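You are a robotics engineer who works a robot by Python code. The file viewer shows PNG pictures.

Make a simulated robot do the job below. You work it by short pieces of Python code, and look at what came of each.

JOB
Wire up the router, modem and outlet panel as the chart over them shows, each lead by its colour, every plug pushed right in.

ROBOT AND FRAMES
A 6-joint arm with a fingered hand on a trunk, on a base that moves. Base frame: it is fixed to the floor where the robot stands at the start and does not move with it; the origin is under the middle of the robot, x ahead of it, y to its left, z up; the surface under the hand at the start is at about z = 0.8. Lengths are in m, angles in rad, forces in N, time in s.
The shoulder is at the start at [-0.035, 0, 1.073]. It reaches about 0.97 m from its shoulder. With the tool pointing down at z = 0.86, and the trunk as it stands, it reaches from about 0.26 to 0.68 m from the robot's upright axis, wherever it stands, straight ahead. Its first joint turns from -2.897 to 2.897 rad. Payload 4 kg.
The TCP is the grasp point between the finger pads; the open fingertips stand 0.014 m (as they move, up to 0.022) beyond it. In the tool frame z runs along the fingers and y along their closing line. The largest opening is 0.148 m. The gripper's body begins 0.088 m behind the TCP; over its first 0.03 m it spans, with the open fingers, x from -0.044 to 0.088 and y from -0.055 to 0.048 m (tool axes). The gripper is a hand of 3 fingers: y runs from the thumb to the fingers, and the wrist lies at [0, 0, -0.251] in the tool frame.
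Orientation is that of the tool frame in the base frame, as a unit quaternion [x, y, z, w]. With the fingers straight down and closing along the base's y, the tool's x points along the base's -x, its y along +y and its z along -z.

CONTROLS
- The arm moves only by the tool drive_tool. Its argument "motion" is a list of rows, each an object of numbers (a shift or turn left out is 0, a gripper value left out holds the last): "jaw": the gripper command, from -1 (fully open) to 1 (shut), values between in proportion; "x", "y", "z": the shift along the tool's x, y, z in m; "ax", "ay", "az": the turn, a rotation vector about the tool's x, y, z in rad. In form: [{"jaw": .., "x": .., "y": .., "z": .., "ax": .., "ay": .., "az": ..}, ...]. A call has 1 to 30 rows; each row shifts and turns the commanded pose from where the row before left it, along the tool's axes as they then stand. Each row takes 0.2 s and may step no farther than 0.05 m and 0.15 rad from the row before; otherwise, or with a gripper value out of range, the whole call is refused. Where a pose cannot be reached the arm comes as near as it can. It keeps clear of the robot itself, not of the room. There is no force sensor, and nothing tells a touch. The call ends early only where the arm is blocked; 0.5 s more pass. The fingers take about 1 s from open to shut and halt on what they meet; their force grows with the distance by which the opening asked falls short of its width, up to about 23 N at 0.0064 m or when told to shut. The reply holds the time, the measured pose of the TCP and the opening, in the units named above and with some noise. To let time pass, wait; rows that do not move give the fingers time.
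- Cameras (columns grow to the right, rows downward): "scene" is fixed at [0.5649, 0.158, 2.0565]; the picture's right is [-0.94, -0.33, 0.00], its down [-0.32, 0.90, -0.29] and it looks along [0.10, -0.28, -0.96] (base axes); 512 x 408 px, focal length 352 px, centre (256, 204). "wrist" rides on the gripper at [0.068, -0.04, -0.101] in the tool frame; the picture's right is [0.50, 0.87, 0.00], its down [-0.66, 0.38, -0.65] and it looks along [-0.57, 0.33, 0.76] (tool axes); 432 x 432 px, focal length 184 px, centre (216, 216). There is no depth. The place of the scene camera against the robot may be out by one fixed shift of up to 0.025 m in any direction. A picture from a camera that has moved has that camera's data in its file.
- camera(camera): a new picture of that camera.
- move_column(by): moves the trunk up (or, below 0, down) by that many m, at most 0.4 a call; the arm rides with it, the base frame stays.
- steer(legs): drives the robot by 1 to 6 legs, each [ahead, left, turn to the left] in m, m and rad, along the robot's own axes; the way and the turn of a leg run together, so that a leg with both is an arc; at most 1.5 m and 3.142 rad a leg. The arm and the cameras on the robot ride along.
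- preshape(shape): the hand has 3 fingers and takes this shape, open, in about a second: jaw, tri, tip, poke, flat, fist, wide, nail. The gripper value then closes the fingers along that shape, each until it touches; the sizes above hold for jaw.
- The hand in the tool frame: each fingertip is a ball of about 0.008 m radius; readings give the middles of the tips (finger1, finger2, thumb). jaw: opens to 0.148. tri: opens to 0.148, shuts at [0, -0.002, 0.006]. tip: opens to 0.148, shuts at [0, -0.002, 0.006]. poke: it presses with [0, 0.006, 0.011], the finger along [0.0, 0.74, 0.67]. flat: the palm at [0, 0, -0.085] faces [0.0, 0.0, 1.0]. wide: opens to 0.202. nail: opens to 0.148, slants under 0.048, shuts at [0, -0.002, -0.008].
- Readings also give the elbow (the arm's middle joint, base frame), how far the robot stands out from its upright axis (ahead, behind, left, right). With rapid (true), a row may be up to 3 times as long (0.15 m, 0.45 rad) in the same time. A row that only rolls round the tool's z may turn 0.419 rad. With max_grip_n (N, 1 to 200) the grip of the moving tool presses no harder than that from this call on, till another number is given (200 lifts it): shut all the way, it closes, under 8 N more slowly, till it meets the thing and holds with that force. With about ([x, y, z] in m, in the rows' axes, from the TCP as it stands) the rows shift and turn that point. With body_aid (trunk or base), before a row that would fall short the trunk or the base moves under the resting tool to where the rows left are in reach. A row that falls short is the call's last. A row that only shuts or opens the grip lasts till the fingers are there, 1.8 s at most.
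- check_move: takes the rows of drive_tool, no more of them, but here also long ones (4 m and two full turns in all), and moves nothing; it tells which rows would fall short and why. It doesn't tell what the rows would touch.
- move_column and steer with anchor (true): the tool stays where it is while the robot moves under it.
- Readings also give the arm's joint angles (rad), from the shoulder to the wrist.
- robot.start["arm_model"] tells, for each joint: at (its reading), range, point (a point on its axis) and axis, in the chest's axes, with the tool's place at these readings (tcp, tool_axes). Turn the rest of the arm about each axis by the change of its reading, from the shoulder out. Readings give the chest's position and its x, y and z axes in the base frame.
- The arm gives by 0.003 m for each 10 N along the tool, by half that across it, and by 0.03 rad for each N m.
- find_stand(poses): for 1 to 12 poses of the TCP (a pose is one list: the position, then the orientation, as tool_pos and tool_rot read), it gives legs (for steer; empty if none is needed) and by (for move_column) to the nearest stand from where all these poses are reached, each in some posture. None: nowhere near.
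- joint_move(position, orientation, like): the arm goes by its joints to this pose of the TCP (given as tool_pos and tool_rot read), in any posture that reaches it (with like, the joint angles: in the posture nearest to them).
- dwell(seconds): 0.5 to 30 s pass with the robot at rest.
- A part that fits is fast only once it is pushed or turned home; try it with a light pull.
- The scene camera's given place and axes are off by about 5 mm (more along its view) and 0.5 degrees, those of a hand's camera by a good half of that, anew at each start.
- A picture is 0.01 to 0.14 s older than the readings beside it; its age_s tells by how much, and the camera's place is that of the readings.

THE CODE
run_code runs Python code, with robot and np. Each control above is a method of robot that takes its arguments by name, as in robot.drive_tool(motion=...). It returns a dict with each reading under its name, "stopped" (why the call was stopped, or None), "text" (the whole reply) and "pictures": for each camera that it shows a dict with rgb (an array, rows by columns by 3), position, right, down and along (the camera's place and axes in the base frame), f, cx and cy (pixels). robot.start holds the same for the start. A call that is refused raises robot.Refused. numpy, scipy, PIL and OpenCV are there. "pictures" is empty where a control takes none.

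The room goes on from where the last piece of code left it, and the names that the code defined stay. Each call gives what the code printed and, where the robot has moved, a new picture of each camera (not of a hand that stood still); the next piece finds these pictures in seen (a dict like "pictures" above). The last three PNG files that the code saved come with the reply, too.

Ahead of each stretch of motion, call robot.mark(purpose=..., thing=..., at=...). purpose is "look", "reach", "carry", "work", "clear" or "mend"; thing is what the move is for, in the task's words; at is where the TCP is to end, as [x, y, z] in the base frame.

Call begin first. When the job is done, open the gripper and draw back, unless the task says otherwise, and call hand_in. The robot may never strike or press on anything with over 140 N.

Request:
begin()

```text
The code runs in /workdir/runs/start0.
time: 0.0
tool_pos: [0.3319, -0.097, 1.2813]
tool_rot: [0.0, 1.0, 0.001, 0.0]
finger_gap: 0.1479
shape: jaw
fingertips: [[0.0701, 0.0411, 0.0061], [-0.0706, 0.0409, 0.0055], [-0.0003, -0.0816, 0.0058]]
joint angles: [0.33, -0.152, 0.0, 1.424, 0.056, 1.709, -1.89]
elbow: [0.0084, 0.0076, 1.4461]
trunk travel left (down, up): [-0.225, 0.092]
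robot x, y, heading: [-0.0035, 0.0008, -0.002]
stands out: [0.414, 0.302, 0.361, 0.26]
chest position: [-0.0645, 0.0002, 1.0776]
chest axes: [[0.9857, 0.0, -0.1686], [0.0, 1.0, 0.0], [0.1686, 0.0, 0.9857]]
at 0 s; pictures: scene, wrist
```

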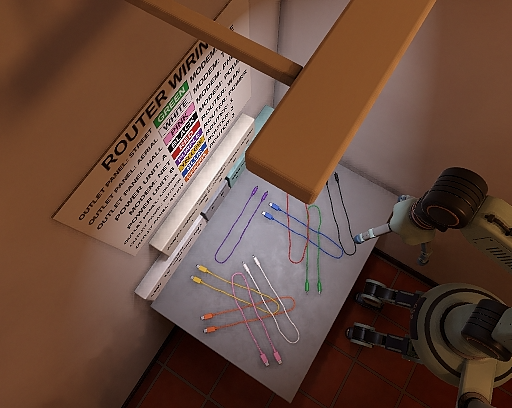

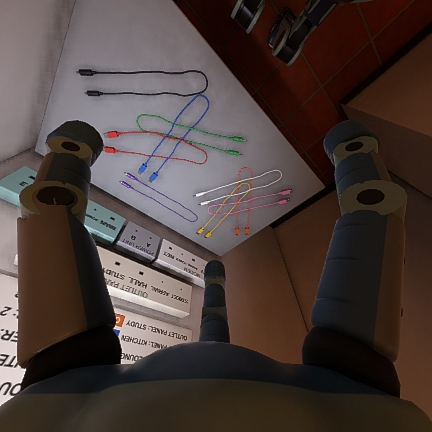

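```python
from PIL import Image
import json
s=robot.start
print(s.keys())
print(s['text'])
print(s['arm_model'])
for k,p in s['pictures'].items():
    print(k,{a:b for a,b in p.items() if a!='rgb'})
    im=Image.fromarray(p['rgb']); im.resize((im.width*3,im.height*3),Image.LANCZOS).save(f'{k}0.png')
```

```text
dict_keys(['stopped', 'text', 'time', 'tool_pos', 'tool_rot', 'finger_gap', 'shape', 'fingertips', 'joint angles', 'elbow', 'trunk travel left (down, up)', 'robot x, y, heading', 'stands out', 'chest position', 'chest axes', 'pictures', 'arm_model'])
time: 0.0
tool_pos: [0.3319, -0.097, 1.2813]
tool_rot: [0.0, 1.0, 0.001, 0.0]
finger_gap: 0.1479
shape: jaw
fingertips: [[0.0701, 0.0411, 0.0061], [-0.0706, 0.0409, 0.0055], [-0.0003, -0.0816, 0.0058]]
joint angles: [0.33, -0.152, 0.0, 1.424, 0.056, 1.709, -1.89]
elbow: [0.0084, 0.0076, 1.4461]
trunk travel left (down, up): [-0.225, 0.092]
robot x, y, heading: [-0.0035, 0.0008, -0.002]
stands out: [0.414, 0.302, 0.361, 0.26]
chest position: [-0.0645, 0.0002, 1.0776]
chest axes: [[0.9857, 0.0, -0.1686], [0.0, 1.0, 0.0], [0.1686, 0.0, 0.9857]]
{'at': [0.33057, -0.15202, 0.0, 1.42401, 0.05533, 1.70868, -1.88932], 'range': [[-2.86234, 2.86234], [-1.46608, 2.05949], [0.0, 0.0], [0.03491, 2.56563], [-2.86234, 2.86234], [-2.00713, 2.00713], [-3.00197, 3.00197]], 'point': [[0.03, 0.0, -0.1675], [0.03, 0.0, 0.0], [0.0139, 0.0055, 0.111], [0.0119, 0.0062, 0.3758], [0.1013, -0.0245, 0.4447], [0.3137, -0.0974, 0.5139], [0.3255, -0.0974, 0.4449]], 'axis': [[0.0, 0.0, -1.0], [0.3246, 0.9459, 0.0], [0.0, 0.0, 0.0], [0.3246, 0.9459, 0.0], [0.9039, -0.3102, 0.2944], [0.3087, 0.9497, 0.0529], [0.1689, 0.0, -0.9856]], 'slides': [False, False, False, False, False, False, False], 'tcp': [0.3561, -0.0974, 0.2668], 'tool_axes': [[-0.9856,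 -0.0001, -0.1689], [-0.0001, 1.0, 0.0], [0.1689, 0.0, -0.9856]]}
scene {'position': array([0.5649, 0.158 , 2.0565]), 'right': array([-0.9438, -0.3304,  0.    ]), 'down': array([-0.316 ,  0.9027, -0.2921]), 'along': array([ 0.0965, -0.2757, -0.9564]), 'f': 352.1, 'cx': 256.0, 'cy': 204.0, 'age_s': 0.038}
wrist {'position': array([ 0.2633, -0.1373,  1.3816]), 'right': array([-0.5008,  0.8656,  0.0009]), 'down': array([0.6556, 0.3786, 0.6532]), 'along': array([ 0.5651,  0.3277, -0.7572]), 'f': 183.5, 'cx': 216.0, 'cy': 216.0, 'age_s': 0.023}
at 0 s; pictures: scene0.png, wrist0.png
```

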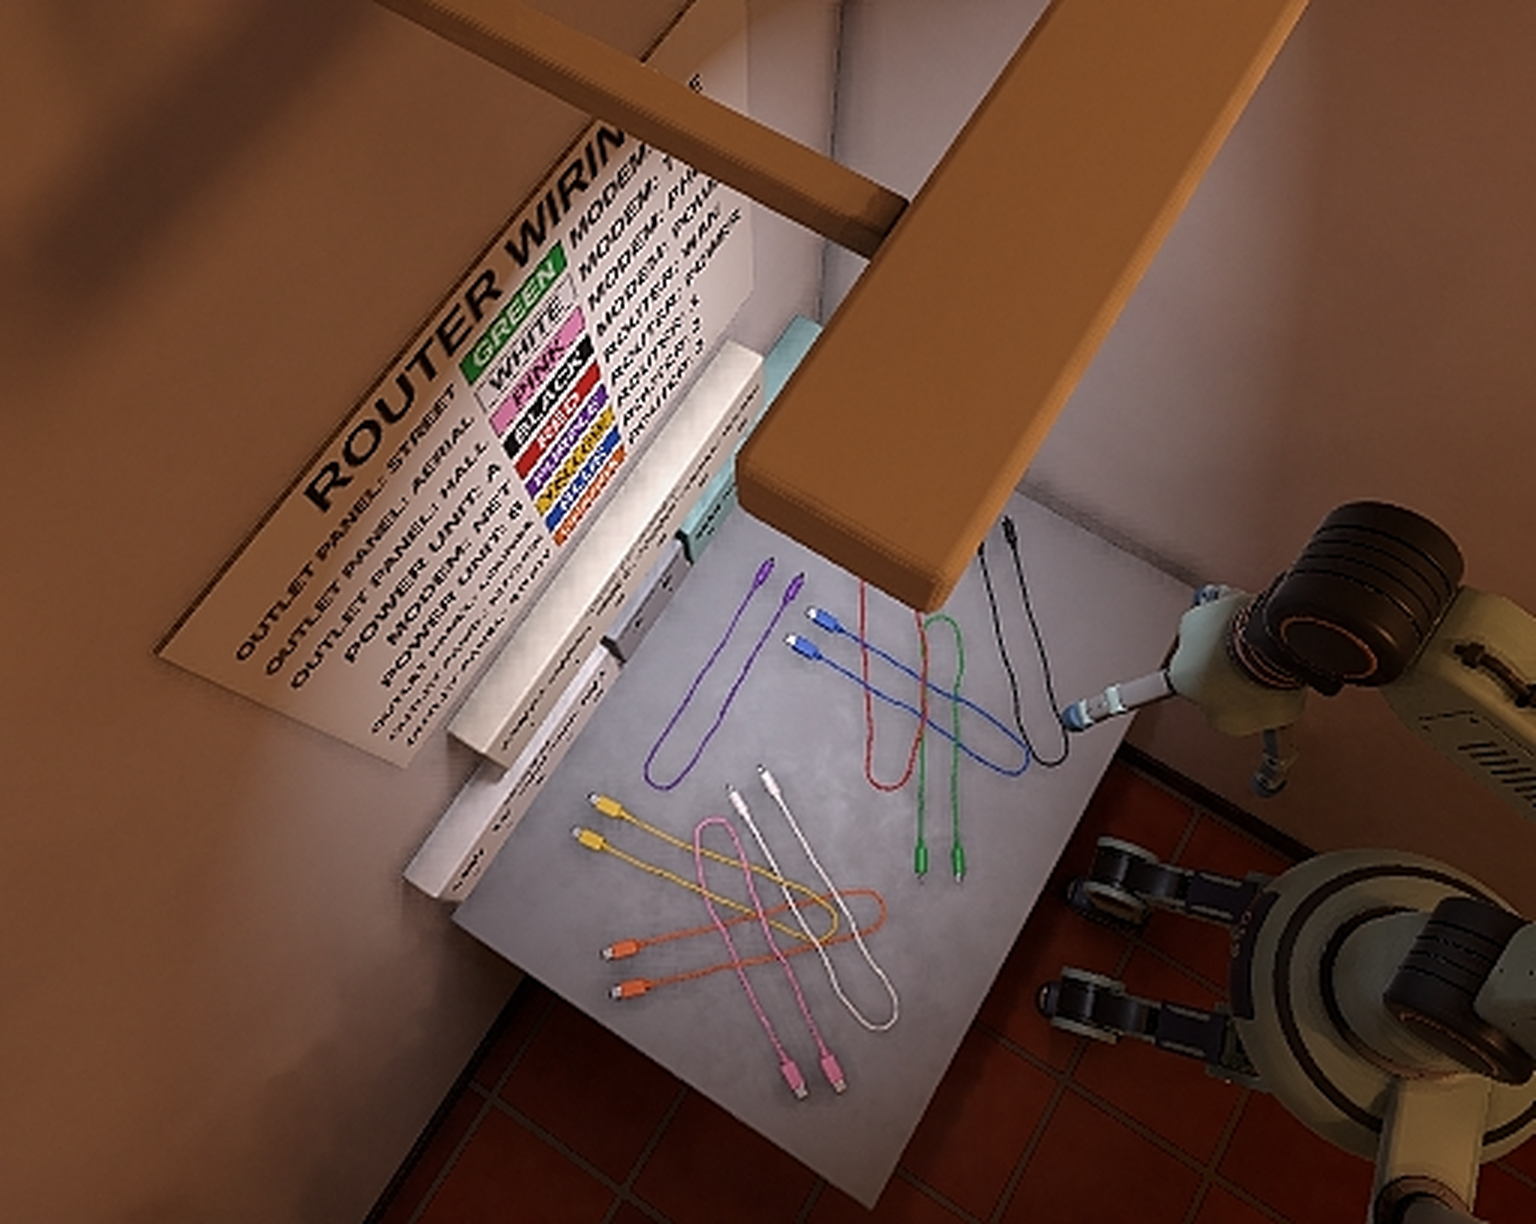

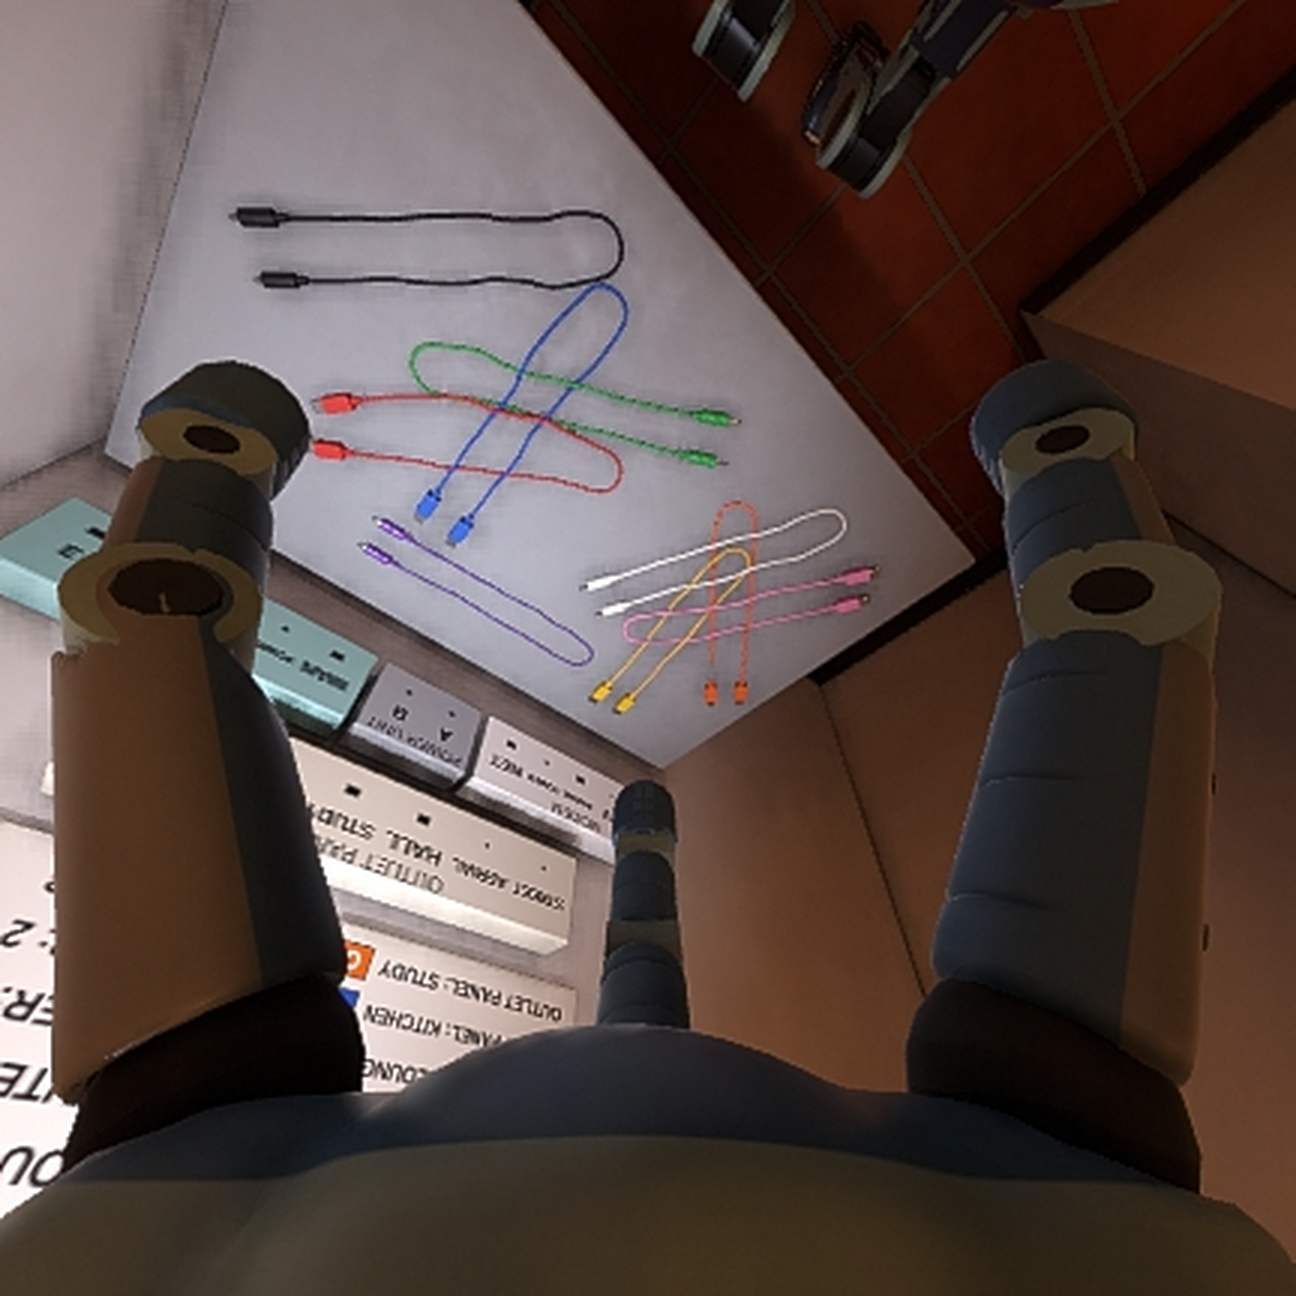

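```python
import cv2, time
from scipy.spatial.transform import Rotation as Rot
np.set_printoptions(precision=4,suppress=True,linewidth=160)
def grab(cam,n=6):
    acc=[];ps=[]
    for i in range(n):
        r=robot.camera(camera=cam); p=r['pictures'][cam]; acc.append(p['rgb'].astype(np.float32)); ps.append(p)
    q=dict(p); q['rgb']=np.mean(acc,0)
    for k in ('position','right','down','along'): q[k]=np.mean([np.array(x[k]) for x in ps],0)
    q['r']={k:v for k,v in r.items() if k!='pictures'}
    return q
def ray(p,u,v):
    d=np.array(p['along'])+np.array(p['right'])*(u-p['cx'])/p['f']+np.array(p['down'])*(v-p['cy'])/p['f']
    return np.array(p['position']),d/np.linalg.norm(d)
def proj(p,X):
    X=np.asarray(X,float)-p['position']
    z=X@p['along']
    return np.stack([p['cx']+p['f']*(X@p['right'])/z,p['cy']+p['f']*(X@p['down'])/z],-1)
def onz(p,u,v,z=0.8):
    o,d=ray(p,u,v); return o+d*(z-o[2])/d[2]
def tri(obs):
    A=np.zeros((3,3));b=np.zeros(3);rs=[]
    for p,u,v in obs:
        o,d=ray(p,u,v);M=np.eye(3)-np.outer(d,d);A+=M;b+=M@o;rs.append((o,M))
    X=np.linalg.solve(A,b)
    return X,[np.linalg.norm(M@(X-o)) for o,M in rs]
def save(name,a,scale=1):
    im=Image.fromarray(np.clip(a,0,255).astype(np.uint8))
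    if scale!=1: im=im.resize((int(im.width*scale),int(im.height*scale)),Image.LANCZOS)
    im.save(name)
t0=time.time()
S0=grab('scene',8);W0=grab('wrist',8)
print(time.time()-t0, S0['r']['time'],W0['r']['time'])
pairs={'tablecorner near-left':((872,1207),(977,562)),'far-left':((455,915),(665,768)),'orange1':((620,950),(711,692)),'orange2':((630,990),(741,692)),'yel1':((605,805),(601,691)),'yel2':((590,840),(625,703)),
'green1':((922,860),(700,458)),'green2':((959,860),(715,417)),'blue1':((822,620),(429,503)),'blue2':((803,647),(461,528)),'pur1':((765,573),(376,552)),'pur2':((795,590),(391,527)),'pink1':((793,1077),(848,604)),'pink2':((833,1072),(857,577))}
for k,(a,b) in pairs.items():
    print(k,tri([(S0,a[0]/3,a[1]/3),(W0,b[0]/3,b[1]/3)]),onz(S0,a[0]/3,a[1]/3),onz(W0,b[0]/3,b[1]/3))
save('s.png',S0['rgb'][20:300,40:290],5)
```

```text
Traceback (most recent call last):
  File "code2", line 34, in <module>
    print(time.time()-t0, S0['r']['time'],W0['r']['time'])
                          ~~~~~~~^^^^^^^^
KeyError: 'time'
at 0 s; pictures: none, as the robot has not moved
```

```python
print(S0['r'])
pairs={'tablecorner near-left':((872,1207),(977,562)),'far-left':((455,915),(665,768)),'orange1':((620,950),(711,692)),'orange2':((630,990),(741,692)),'yel1':((605,805),(601,691)),'yel2':((590,840),(625,703)),
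'green1':((922,860),(700,458)),'green2':((959,860),(715,417)),'blue1':((822,620),(429,503)),'blue2':((803,647),(461,528)),'pur1':((765,573),(376,552)),'pur2':((795,590),(391,527)),'pink1':((793,1077),(848,604)),'pink2':((833,1072),(857,577))}
for k,(a,b) in pairs.items():
    print(k,tri([(S0,a[0]/3,a[1]/3),(W0,b[0]/3,b[1]/3)]),onz(S0,a[0]/3,a[1]/3),onz(W0,b[0]/3,b[1]/3))
save('s.png',S0['rgb'][20:300,40:290],5)
```

```text
{'stopped': None, 'text': 'taken', 'taken': ''}
tablecorner near-left (array([0.3714, 0.3798, 0.8161]), [np.float64(0.0005726525551079751), np.float64(0.0005726525551081474)]) [0.3694 0.3825 0.8   ] [0.374 0.395 0.8  ]
far-left (array([0.9013, 0.2589, 0.8186]), [np.float64(0.0054389026041811225), np.float64(0.00543890260418131)]) [0.9098 0.256  0.8   ] [0.9185 0.2761 0.8   ]
orange1 (array([0.7149, 0.2294, 0.8145]), [np.float64(0.0013985270461946034), np.float64(0.0013985270461946248)]) [0.7176 0.2291 0.8   ] [0.7255 0.2398 0.8   ]
orange2 (array([0.6887, 0.2641, 0.8196]), [np.float64(0.0008227548015410822), np.float64(0.0008227548015413814)]) [0.6913 0.2652 0.8   ] [0.703  0.2787 0.8   ]
yel1 (array([0.7897, 0.0866, 0.8191]), [np.float64(0.0022253422072497507), np.float64(0.002225342207249729)]) [0.7944 0.0836 0.8   ] [0.806  0.0961 0.8   ]
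yel2 (array([0.7912, 0.1284, 0.8217]), [np.float64(0.0010671025721947966), np.float64(0.0010671025721945338)]) [0.7958 0.127  0.8   ] [0.8109 0.1395 0.8   ]
green1 (array([0.4275, 0.0222, 0.8241]), [np.float64(0.0017531696126269396), np.float64(0.0017531696126269225)]) [0.4236 0.0208 0.8   ] [0.4359 0.0277 0.8   ]
green2 (array([0.3867, 0.01  , 0.8268]), [np.float64(0.0002750526417808915), np.float64(0.0002750526417809137)]) [0.383  0.0066 0.8   ] [0.3925 0.0173 0.8   ]
blue1 (array([ 0.6237, -0.2098,  0.8166]), [np.float64(0.001820357129070138), np.float64(0.001820357129070161)]) [ 0.625  -0.2166  0.8   ] [ 0.6335 -0.2101  0.8   ]
blue2 (array([ 0.6345, -0.1693,  0.8188]), [np.float64(0.0016049549706611062), np.float64(0.001604954970661022)]) [ 0.6361 -0.1759  0.8   ] [ 0.6461 -0.1689  0.8   ]
pur1 (array([ 0.7093, -0.2433,  0.8249]), [np.float64(3.449105101988048e-05), np.float64(3.449105101992125e-05)]) [ 0.7122 -0.2514  0.8   ] [ 0.7292 -0.2481  0.8   ]
pur2 (array([ 0.6674, -0.2352,  0.8251]), [np.float64(0.0006550327262427403), np.float64(0.00065503272624265)]) [ 0.6693 -0.2426  0.8   ] [ 0.6859 -0.2403  0.8   ]
pink1 (array([0.4917, 0.2871, 0.8212]), [np.float64(0.0008992930108728057), np.float64(0.0008992930108729212)]) [0.4897 0.2899 0.8   ] [0.5011 0.3026 0.8   ]
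pink2 (array([0.454 , 0.2671, 0.8239]), [np.float64(0.0023697185304087038), np.float64(0.0023697185304087454)]) [0.4499 0.2706 0.8   ] [0.4641 0.2828 0.8   ]
at 0 s; pictures: s.png
```

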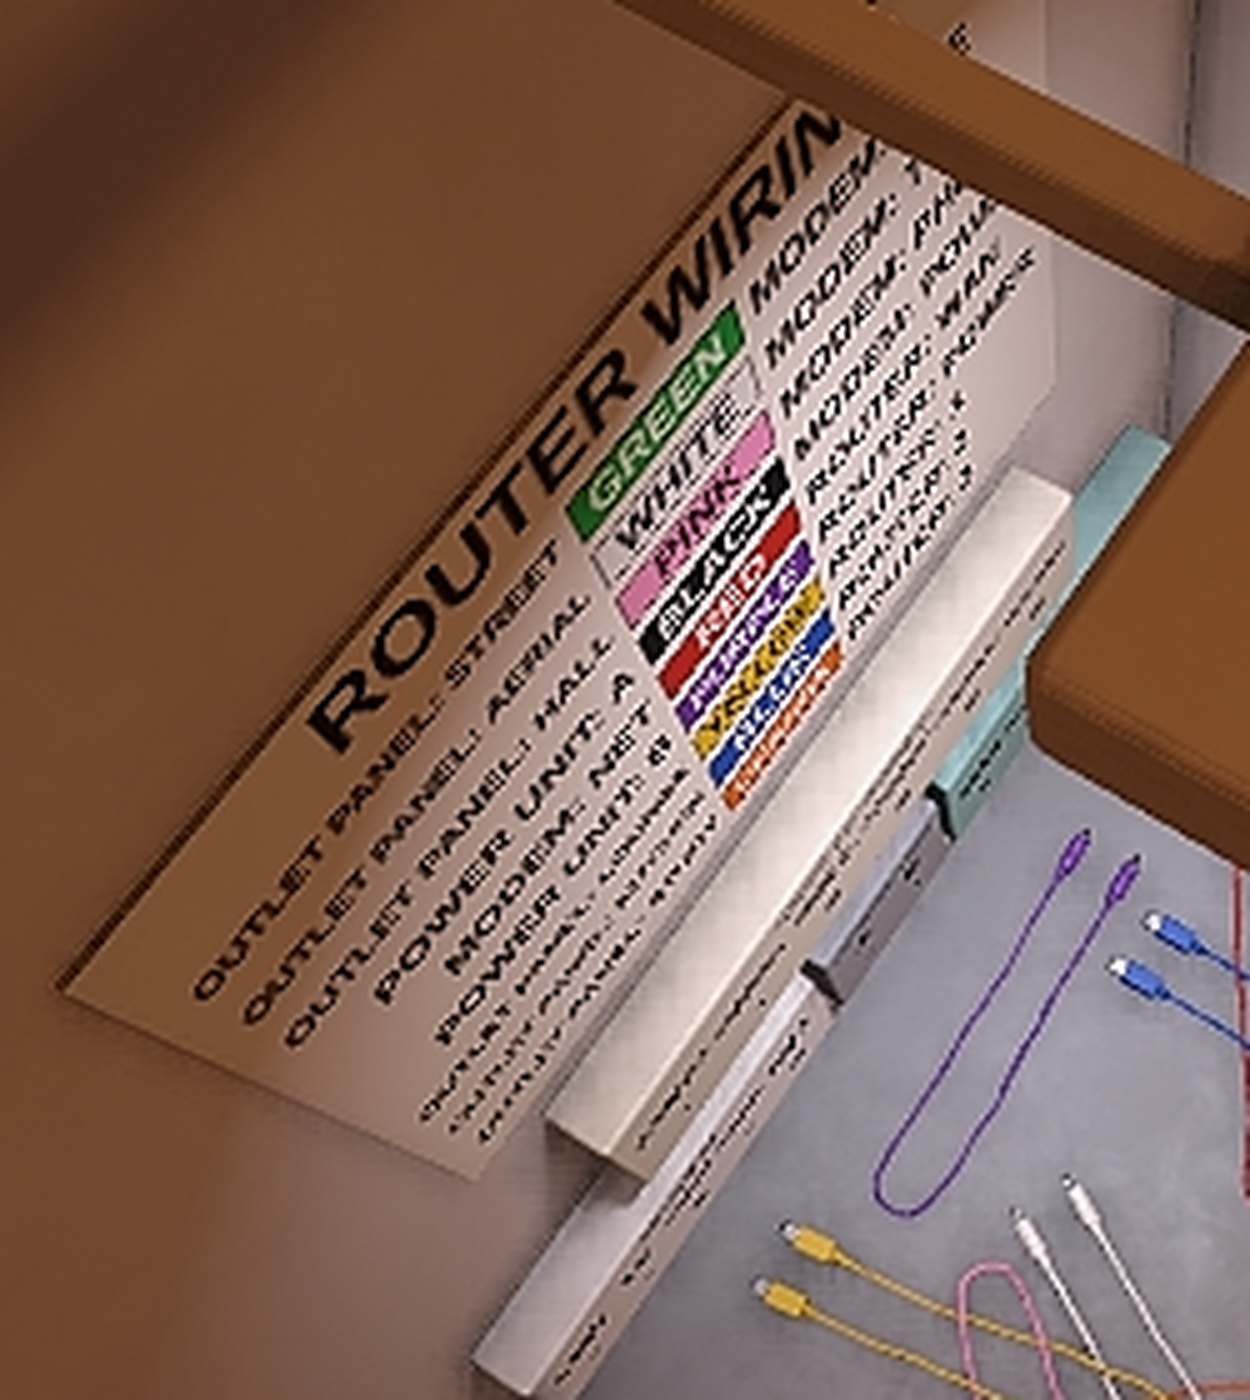

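```python
pairs={'outlet TL front':((40+604/5,20+1154/5),(571/3,945/3)),'outlet TL back':((40+548/5,20+1118/5),(549/3,955/3)),'outlet BL front':((40+640/5,20+1190/5),(575/3,857/3)),
'chart BL':((40+478/5,20+1180/5),(577/3,987/3)),'router TL front':((40+945/5,20+800/5),(340/3,729/3)),'router BL':((40+955/5,20+838/5),(378/3,655/3))}
for k,(a,b) in pairs.items():
    print(k,tri([(S0,*a),(W0,*b)]))
th=np.radians(-12.9)
def frame(th): return np.array([np.cos(th),np.sin(th),0]),np.array([-np.sin(th),np.cos(th),0]),np.array([0,0,1.])
N,L,U=frame(th)
def rect(p,O,ex,ey,w,h,res):
    xs=np.arange(0,w,res);ys=np.arange(0,h,res)
    X=O+xs[None,:,None]*ex+ys[:,None,None]*ey
    uv=proj(p,X).astype(np.float32)
    out=cv2.remap(p['rgb'].astype(np.float32),uv[...,0]-0.5,uv[...,1]-0.5,cv2.INTER_CUBIC)
    out[((X-p['position'])@p['along'])<=0]=0
    return out
for k,(a,b) in pairs.items():
    X=tri([(S0,*a),(W0,*b)])[0]; print(k,X@N,X@L,X[2])
```

```text
outlet TL front (array([0.8467, 0.1008, 1.1443]), [np.float64(0.004089503132860783), np.float64(0.004089503132860729)])
outlet TL back (array([0.8827, 0.0921, 1.1442]), [np.float64(0.002964227150404856), np.float64(0.0029642271504049613)])
outlet BL front (array([0.8533, 0.1021, 1.0401]), [np.float64(0.0003951953661331679), np.float64(0.000395195366133423)])
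chart BL (array([0.8955, 0.1344, 1.1654]), [np.float64(0.002942182372136543), np.float64(0.0029421823721365835)])
router TL front (array([ 0.7761, -0.1899,  1.0202]), [np.float64(0.0026029095463966016), np.float64(0.0026029095463966792)])
router BL (array([ 0.7812, -0.1977,  0.909 ]), [np.float64(0.002429284130024398), np.float64(0.0024292841300243687)])
outlet TL front 0.8028265535748191 0.28726230713565243 1.1442553054705749
outlet TL back 0.8398557561508828 0.2868574976019121 1.144174765767711
outlet BL front 0.8089952139551946 0.29006912929974177 1.040083274628957
chart BL 0.8429246435870751 0.33090848130584416 1.1653871249040726
router TL front 0.7989424208298151 -0.011789057337066752 1.0201895202108744
router BL 0.805625886343443 -0.018293902267681333 0.9090012751364471
at 0 s; pictures: none, as the robot has not moved
```

```python
a=rect(S0,N*0.843+L*0.36+U*1.62,-L,-U,0.8,0.5,0.0006);save('a.png',a)
b=rect(S0,N*0.803+L*0.45+U*1.2,-L,-U,0.9,0.4,0.0007);c=rect(W0,N*0.803+L*0.45+U*1.2,-L,-U,0.9,0.4,0.0007);save('b.png',np.vstack([b,c]))
b=rect(S0,N*0.85+L*0.5+U*0.82,-L,-N,1.0,0.62,0.001);c=rect(W0,N*0.85+L*0.5+U*0.82,-L,-N,1.0,0.62,0.001);save('c.png',np.vstack([b,c]))
```

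```text
at 0 s; pictures: a.png, b.png, c.png
```

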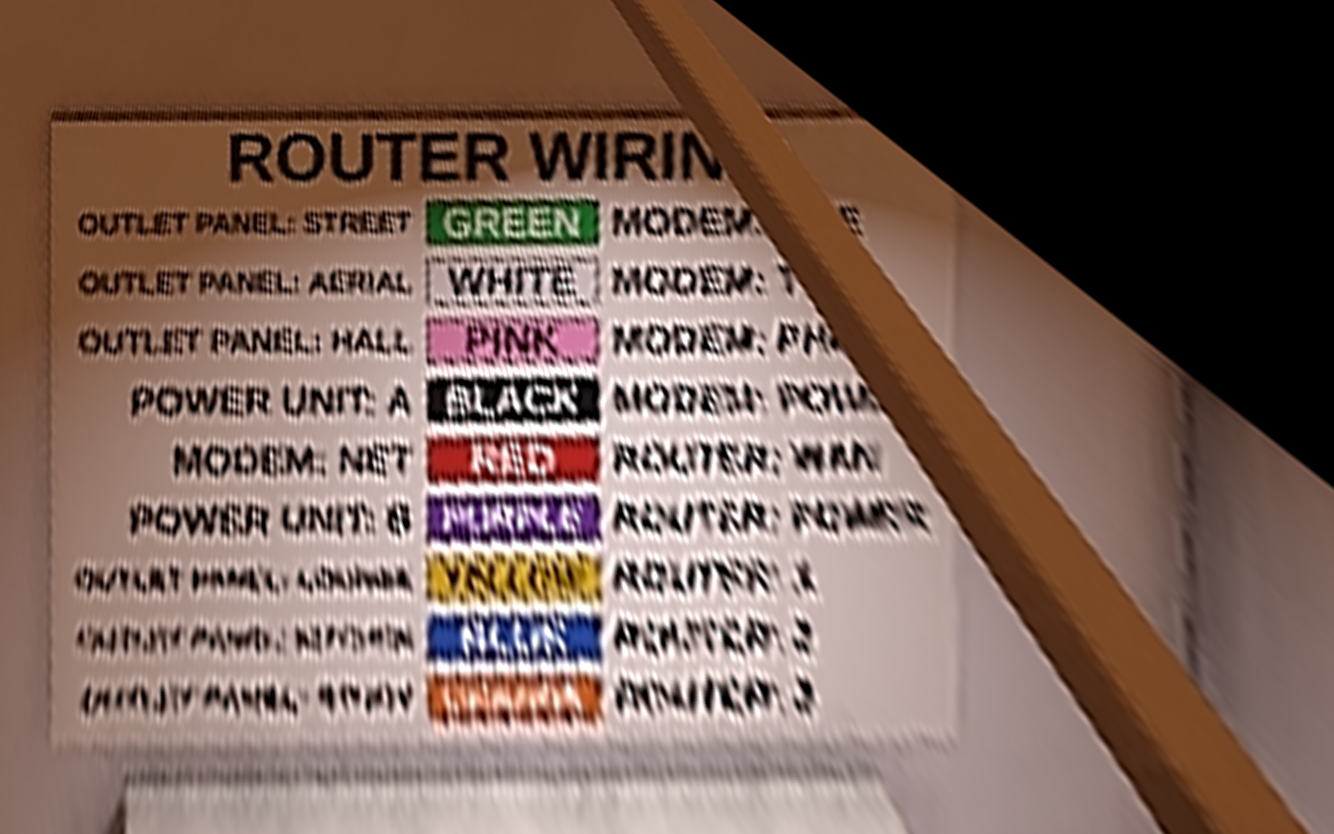

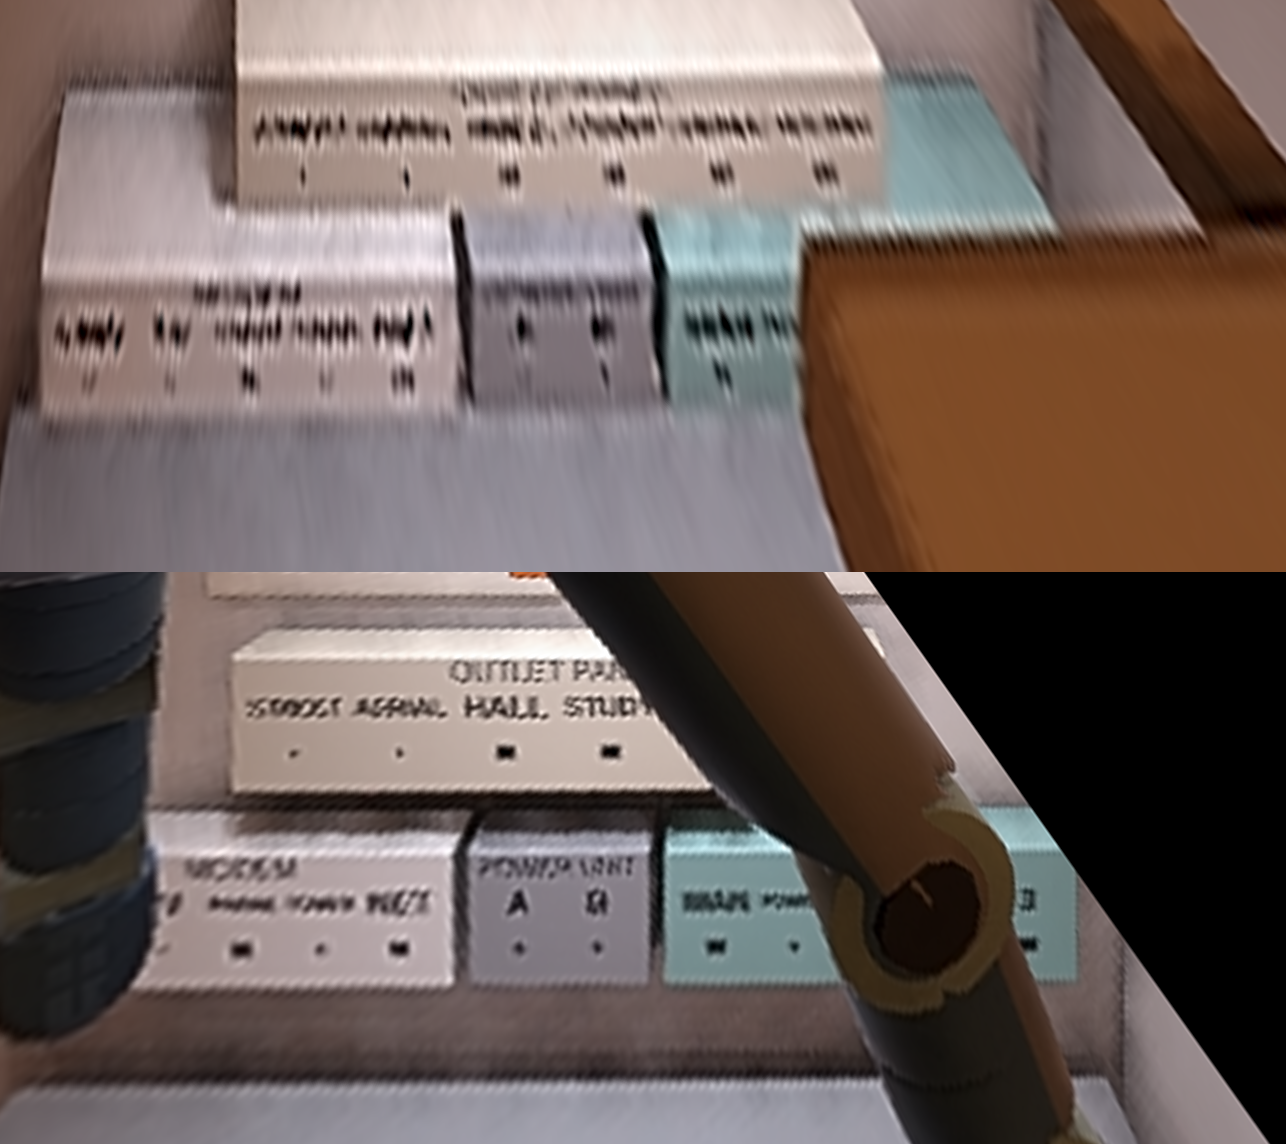

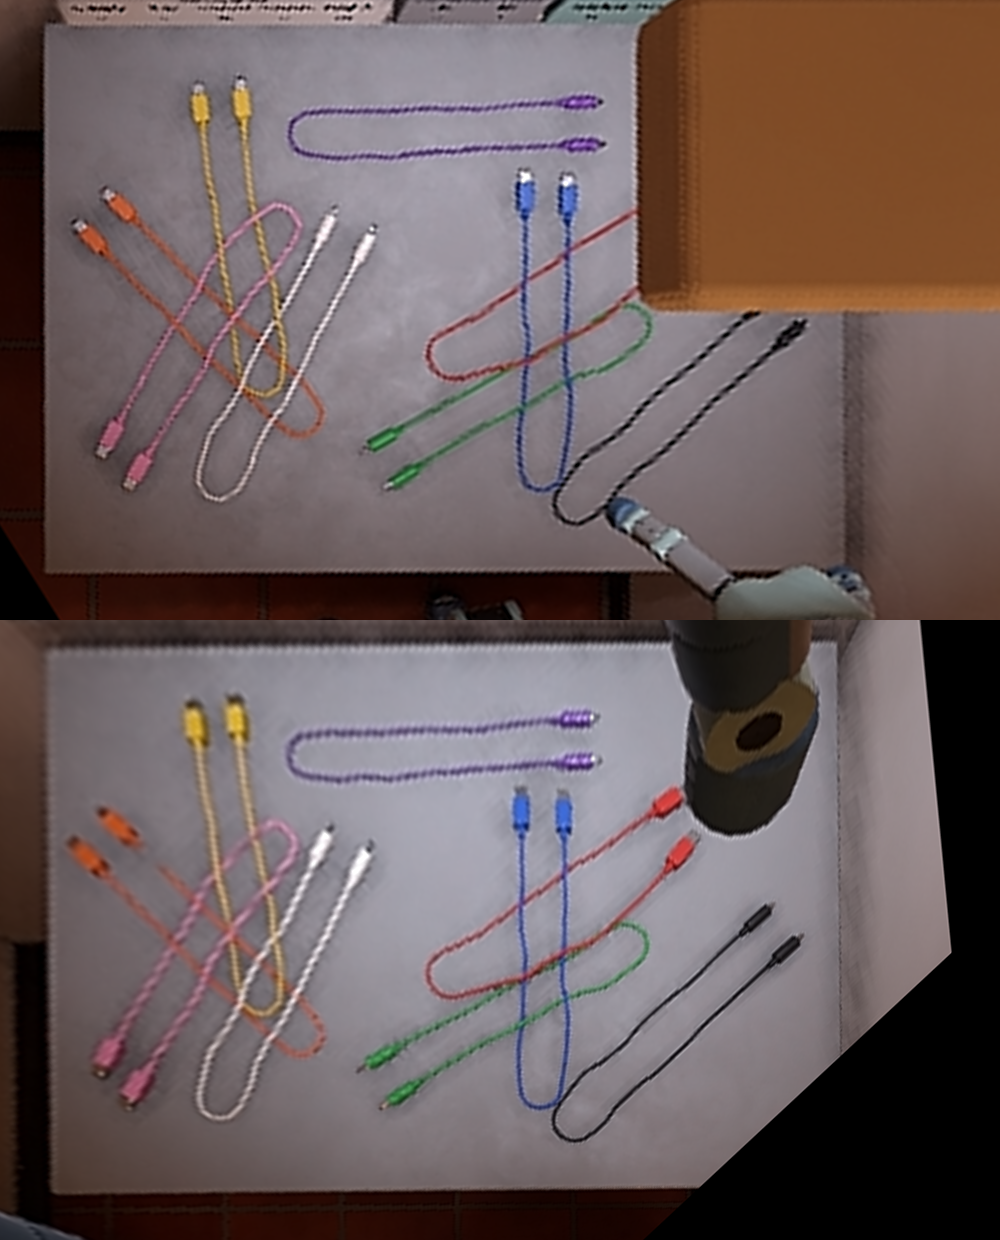

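```python
save('a.png',W0['rgb'][60:200,70:260],7)
save('b.png',S0['rgb'][245:375,180:310],9)
save('c.png',S0['rgb'][175:305,240:370],9)
AM=robot.start['arm_model']
CH0=(np.array(robot.start['chest position']),np.array(robot.start['chest axes']).T)
def fk(q,ch=CH0,pts=False):
    R=np.eye(3);t=np.zeros(3);P=[]
    for i in range(7):
        a=np.array(AM['axis'][i]);p=np.array(AM['point'][i]);P.append(ch[0]+ch[1]@(R@p+t))
        if np.linalg.norm(a)<0.5: continue
        Ri=Rot.from_rotvec(a/np.linalg.norm(a)*(q[i]-AM['at'][i])).as_matrix()
        t=t+R@(p-Ri@p);R=R@Ri
    pos=ch[0]+ch[1]@(R@np.array(AM['tcp'])+t);Rt=ch[1]@R@np.array(AM['tool_axes']).T
    return (pos,Rt,np.array(P)) if pts else (pos,Rt)
print(fk(robot.start['joint angles'],pts=True))
```

```text
(array([ 0.3315, -0.0968,  1.2805]), array([[-1.    , -0.0014,  0.0002],
       [-0.0014,  1.    ,  0.0008],
       [-0.0002,  0.0008, -1.    ]]), array([[-0.0632,  0.0002,  0.9074],
       [-0.0349,  0.0002,  1.0725],
       [-0.0321,  0.0057,  1.1847],
       [ 0.0106,  0.0064,  1.446 ],
       [ 0.1103, -0.0243,  1.4989],
       [ 0.3314, -0.097 ,  1.5312],
       [ 0.3314, -0.097 ,  1.4612]]))
at 0 s; pictures: a.png, b.png, c.png
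```

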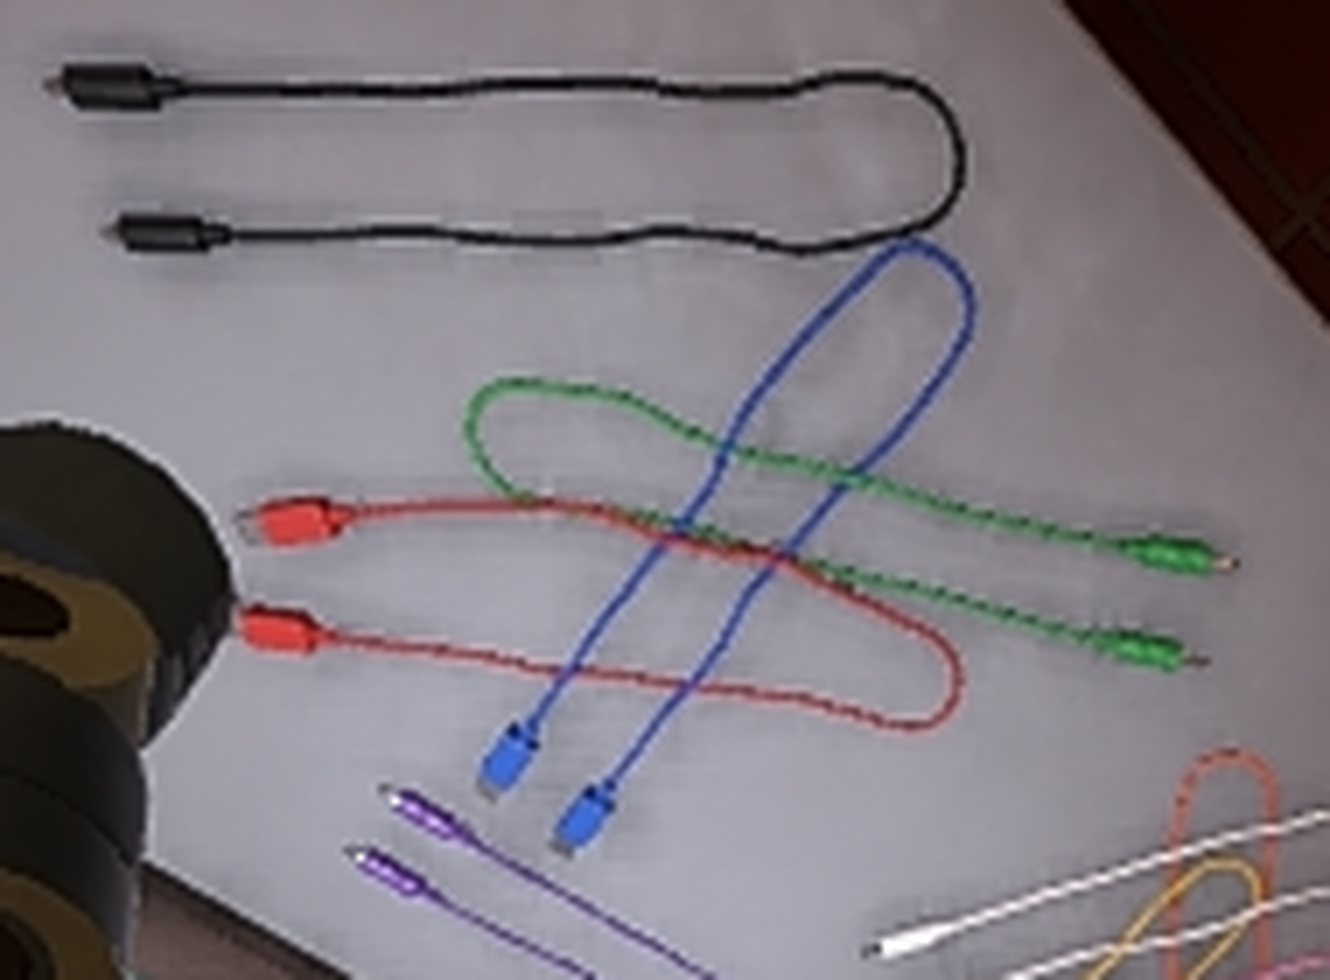

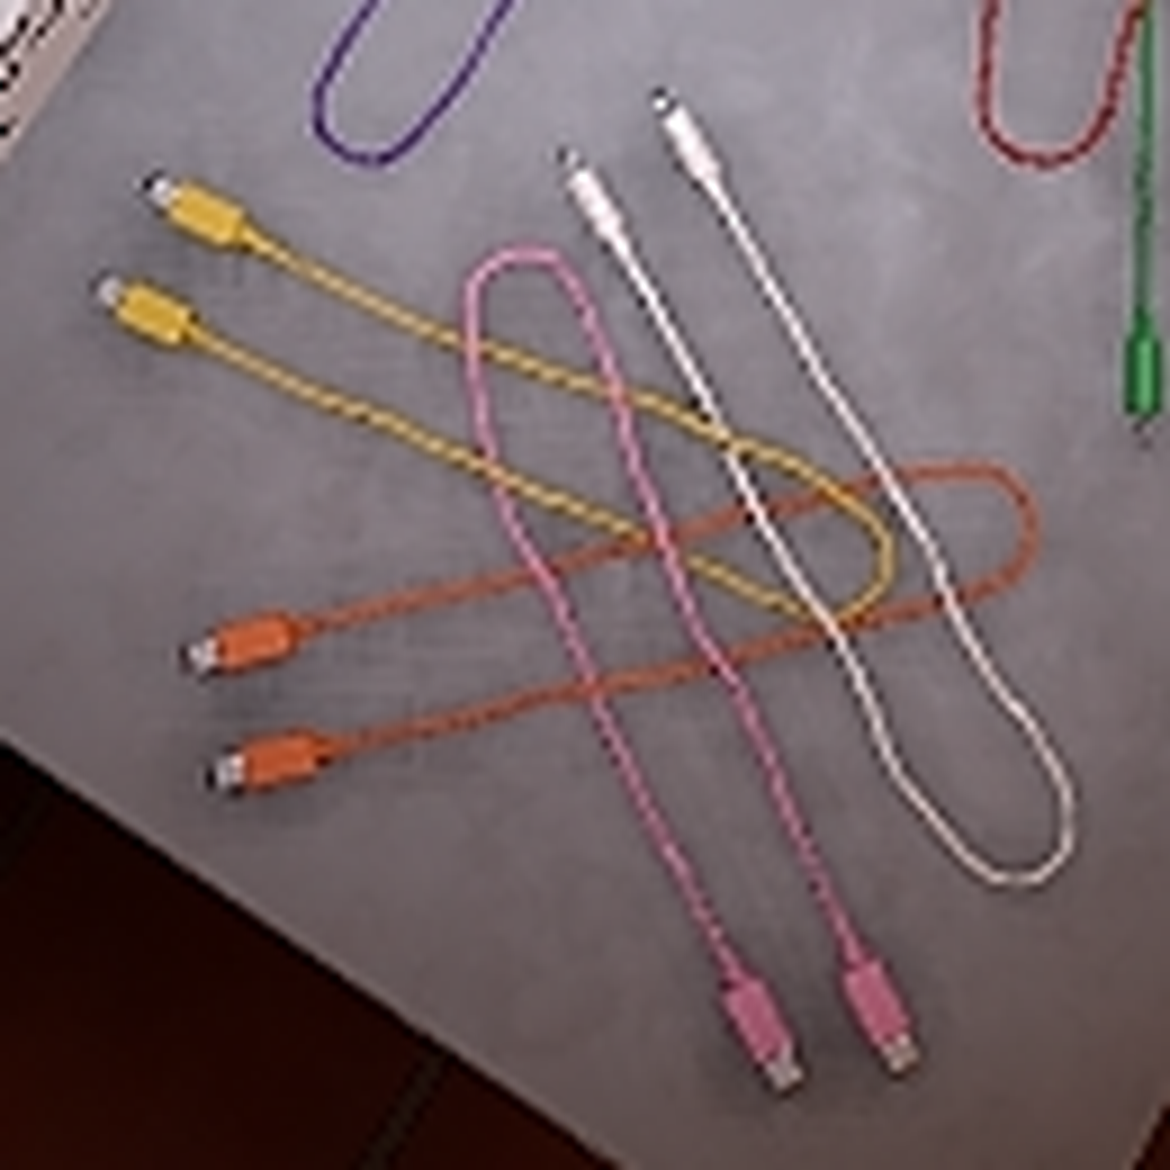

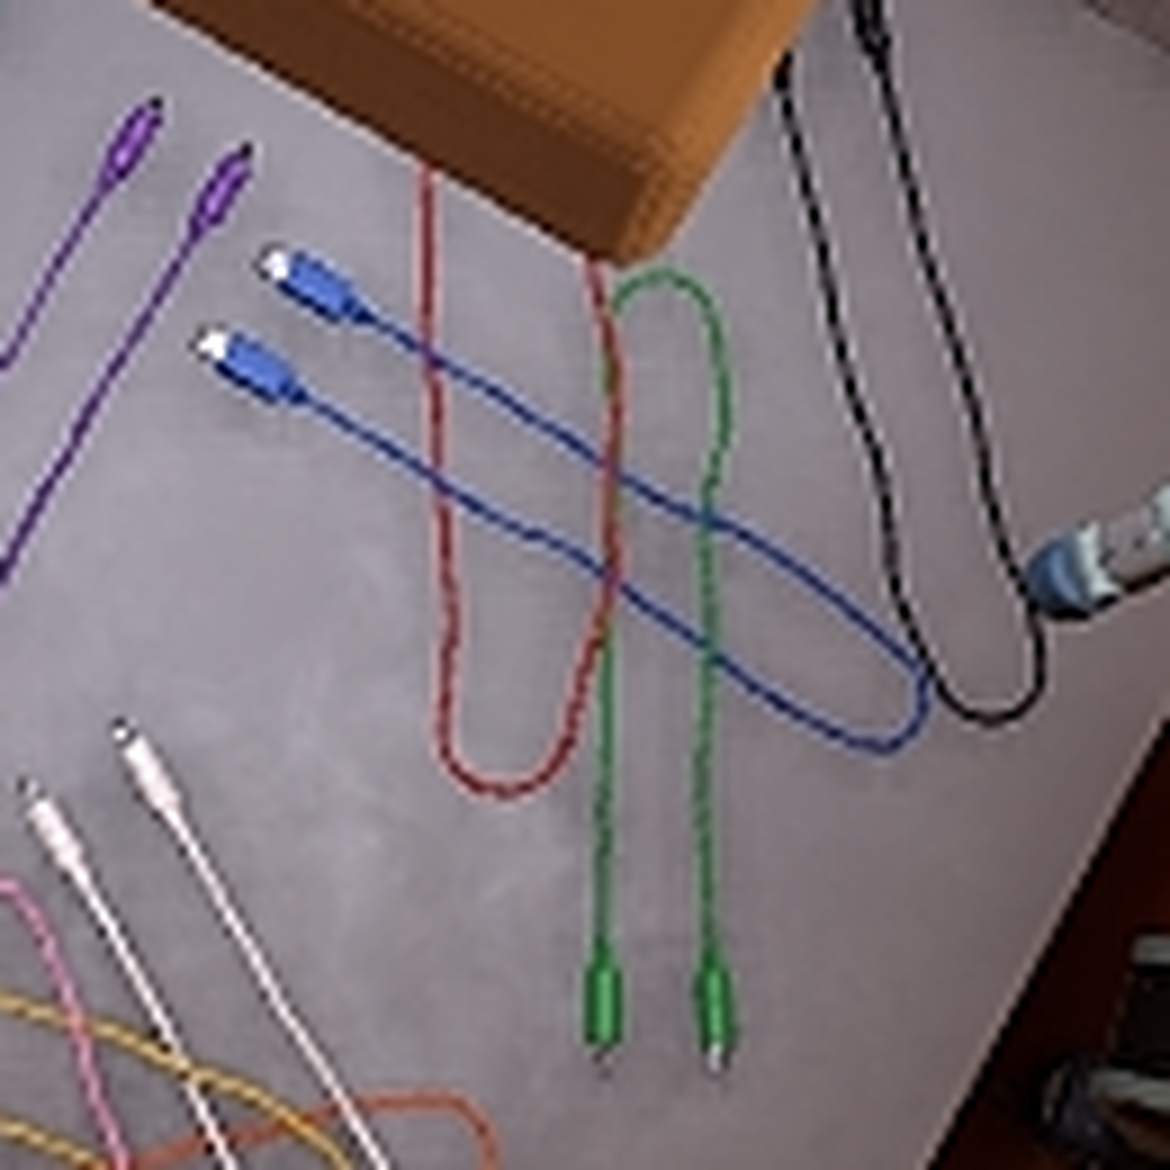

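```python
from scipy.optimize import least_squares
WB=np.array([N,L,U]).T   # wall frame -> base
def wb(n,l,z): return WB@np.array([n,l,z])
def bw(p): return np.asarray(p)@WB
TD={'thumb':np.array([0,-1.,0]),'f1':np.array([0.866,0.5,0]),'f2':np.array([-0.866,0.5,0])}
def Rgrasp(yaw,al,T):
    # yaw: plug direction in the wall frame (0 = into the wall, + left), al: lean from vertical
    d=N*np.cos(yaw)+L*np.sin(yaw)
    z=np.sin(al)*d-np.cos(al)*U; t=np.cos(al)*d+np.sin(al)*U
    A=np.array([t,np.cross(z,t),z]).T
    tt=TD[T]/np.linalg.norm(TD[T]);zz=np.array([0,0,1.])
    B=np.array([tt,np.cross(zz,tt),zz]).T
    return A@B.T
RNG=np.array(AM['range']);IDX=[0,1,3,4,5,6]
def ik(pos,R,q0,ch=CH0):
    def f(x):
        q=np.zeros(7);q[IDX]=x;p,r=fk(q,ch)
        return np.r_[p-pos,0.2*Rot.from_matrix(r@R.T).as_rotvec()]
    x0=np.clip(np.array(q0)[IDX],RNG[IDX,0]+1e-3,RNG[IDX,1]-1e-3)
    s=least_squares(f,x0,bounds=(RNG[IDX,0],RNG[IDX,1]),max_nfev=60)
    q=np.zeros(7);q[IDX]=s.x
    return q,np.linalg.norm(s.fun)
SOCK={'STREET':(0.245,1.075),'AERIAL':(0.171,1.075),'HALL':(0.096,1.075),'STUDY':(0.023,1.075),'LOUNGE':(-0.052,1.075),'KITCHEN':(-0.126,1.075),
'LINE':(0.39,0.937),'TV':(0.335,0.937),'PHONE':(0.281,0.937),'MPOWER':(0.226,0.937),'NET':(0.171,0.937),'A':(0.087,0.937),'B':(0.032,0.937),'WAN':(-0.051,0.937),'RPOWER':(-0.106,0.937),'1':(-0.161,0.937),'2':(-0.216,0.937),'3':(-0.271,0.937)}
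q00=np.array(robot.start['joint angles'])
for sh in [(0,0,0),(0.06,0.04,0),(0.06,0.04,-0.1)]:
  ch=(CH0[0]+wb(*sh),CH0[1]);print(sh)
  for T in ['thumb','f1','f2']:
    for k in ['LINE','B','3','STREET','KITCHEN']:
        l,z=SOCK[k]
        best=None
        for q7 in (-2,0,2):
            q0=np.array([0,0.6,0,1.0,0,0.5,q7]);q,e=ik(wb(0.785,l,z),Rgrasp(0,np.radians(45),T),q0,ch)
            if best is None or e<best[1]-1e-4: best=(q,e)
        print(T,k,best[0].round(2),round(best[1],4))
```

```text
(0, 0, 0)
thumb LINE [-0.33  1.27  0.    0.21 -0.57  0.79 -2.38] 0.0227
thumb B [ 0.17  0.78  0.    1.16 -0.09  0.25 -2.99] 0.0
thumb 3 [ 0.63  1.    0.    0.78 -2.46 -0.57 -0.82] 0.0
thumb STREET [-0.16  0.88  0.    0.56 -0.4   0.82 -2.61] 0.0
thumb KITCHEN [ 0.43  0.7   0.    0.94 -2.79 -0.6  -0.38] 0.0
f1 LINE [-0.33  1.27  0.    0.21 -0.57  0.79  1.81] 0.0228
f1 B [ 0.17  0.78  0.    1.16 -0.09  0.25  1.2 ] 0.0
f1 3 [ 0.63  1.    0.    0.78 -2.46 -0.57 -2.91] 0.0
f1 STREET [-0.16  0.88  0.    0.56 -0.4   0.82  1.58] 0.0
f1 KITCHEN [ 0.43  0.7   0.    0.94 -2.79 -0.6  -2.48] 0.0
f2 LINE [-0.33  1.27  0.    0.21 -0.57  0.79 -0.28] 0.0227
f2 B [ 0.17  0.78  0.    1.16 -0.09  0.25 -0.9 ] 0.0
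f2 3 [ 0.63  1.    0.    0.78  0.69  0.57 -1.87] 0.0
f2 STREET [-0.16  0.88  0.    0.56 -0.4   0.82 -0.51] 0.0
f2 KITCHEN [ 0.43  0.7   0.    0.94  0.35  0.6  -1.43] 0.0
(0.06, 0.04, 0)
thumb LINE [-0.33  0.93  0.    0.88 -0.8   0.61 -2.07] 0.0
thumb B [ 0.23  0.63  0.    1.48 -2.8  -0.09 -0.32] 0.0
thumb 3 [ 0.72  0.86  0.    1.08 -2.19 -0.52 -1.16] 0.0
thumb STREET [-0.13  0.57  0.    1.15 -0.52  0.56 -2.45] 0.0
thumb KITCHEN [ 0.52  0.54  0.    1.25 -2.57 -0.5  -0.66] 0.0
f1 LINE [-0.33  0.93  0.    0.88 -0.8   0.61  2.12] 0.0
f1 B [ 0.23  0.63  0.    1.48 -2.8  -0.09 -2.41] 0.0
f1 3 [ 0.72  0.86  0.    1.08  0.96  0.52 -0.12] 0.0
f1 STREET [-0.13  0.57  0.    1.15 -0.52  0.56  1.74] 0.0
f1 KITCHEN [ 0.52  0.54  0.    1.25 -2.57 -0.5  -2.76] 0.0
f2 LINE [-0.33  0.93  0.    0.88 -0.8   0.61  0.02] 0.0
f2 B [ 0.23  0.63  0.    1.48  0.34  0.09 -1.36] 0.0
f2 3 [ 0.72  0.86  0.    1.08  0.96  0.52 -2.21] 0.0
f2 STREET [-0.13  0.57  0.    1.15 -0.52  0.56 -0.35] 0.0
f2 KITCHEN [ 0.52  0.54  0.    1.25  0.57  0.5  -1.71] 0.0
(0.06, 0.04, -0.1)
thumb LINE [-0.34  0.84  0.    0.75 -0.64  0.77 -2.27] 0.0
thumb B [0.24 0.49 0.   1.41 0.16 0.29 3.  ] 0.0016
thumb 3 [ 0.74  0.76  0.    0.98 -2.4  -0.67 -0.92] 0.0
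thumb STREET [-0.14  0.54  0.    0.91 -0.38  0.8  -2.63] 0.0
thumb KITCHEN [ 0.54  0.5   0.    1.03 -2.72 -0.74 -0.47] 0.0
f1 LINE [-0.34  0.84  0.    0.75 -0.64  0.77  1.91] 0.0
f1 B [0.24 0.5  0.   1.41 0.12 0.29 0.95] 0.0
f1 3 [0.74 0.76 0.   0.98 0.75 0.67 0.13] 0.0
f1 STREET [-0.14  0.54  0.    0.91 -0.38  0.8   1.56] 0.0
f1 KITCHEN [ 0.54  0.5   0.    1.03 -2.72 -0.74 -2.57] 0.0
f2 LINE [-0.34  0.84  0.    0.75 -0.64  0.77 -0.18] 0.0
f2 B [ 0.24  0.5   0.    1.41  0.12  0.29 -1.14] 0.0
f2 3 [ 0.74  0.76  0.    0.98  0.75  0.67 -1.97] 0.0
f2 STREET [-0.14  0.54  0.    0.91 -0.38  0.8  -0.53] 0.0
f2 KITCHEN [ 0.54  0.5   0.    1.03  0.42  0.74 -1.52] 0.0
at 0 s; pictures: none, as the robot has not moved
```

```python
g=lambda a,gam=0.6:255*(np.clip(a,0,255)/255)**gam
save('a.png',g(W0['rgb'][100:400,0:432]),3)
save('b.png',g(S0['rgb'][160:408,330:512]),5)
save('c.png',g(W0['rgb'][245:350,185:245]),10)
P0=np.array(robot.start['tool_pos']);R0=Rot.from_quat(robot.start['tool_rot']).as_matrix()
for t in robot.start['fingertips']:
    print(proj(W0,P0+R0@np.array(t)),proj(S0,P0+R0@np.array(t)))
print(R0.T@(W0['position']-P0),R0.T@W0['right'],R0.T@W0['down'],R0.T@W0['along'])
```

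```text
[338.7404 147.6501] [417.681  263.3257]
[216.4848 268.4295] [355.8477 242.3681]
[ 94.0803 146.8901] [398.4994 203.0837]
[ 0.0686 -0.0401 -0.1004] [0.5008 0.8656 0.0008] [-0.6556  0.3799 -0.6524] [-0.5651  0.3262  0.7579]
at 0 s; pictures: a.png, b.png, c.png
```

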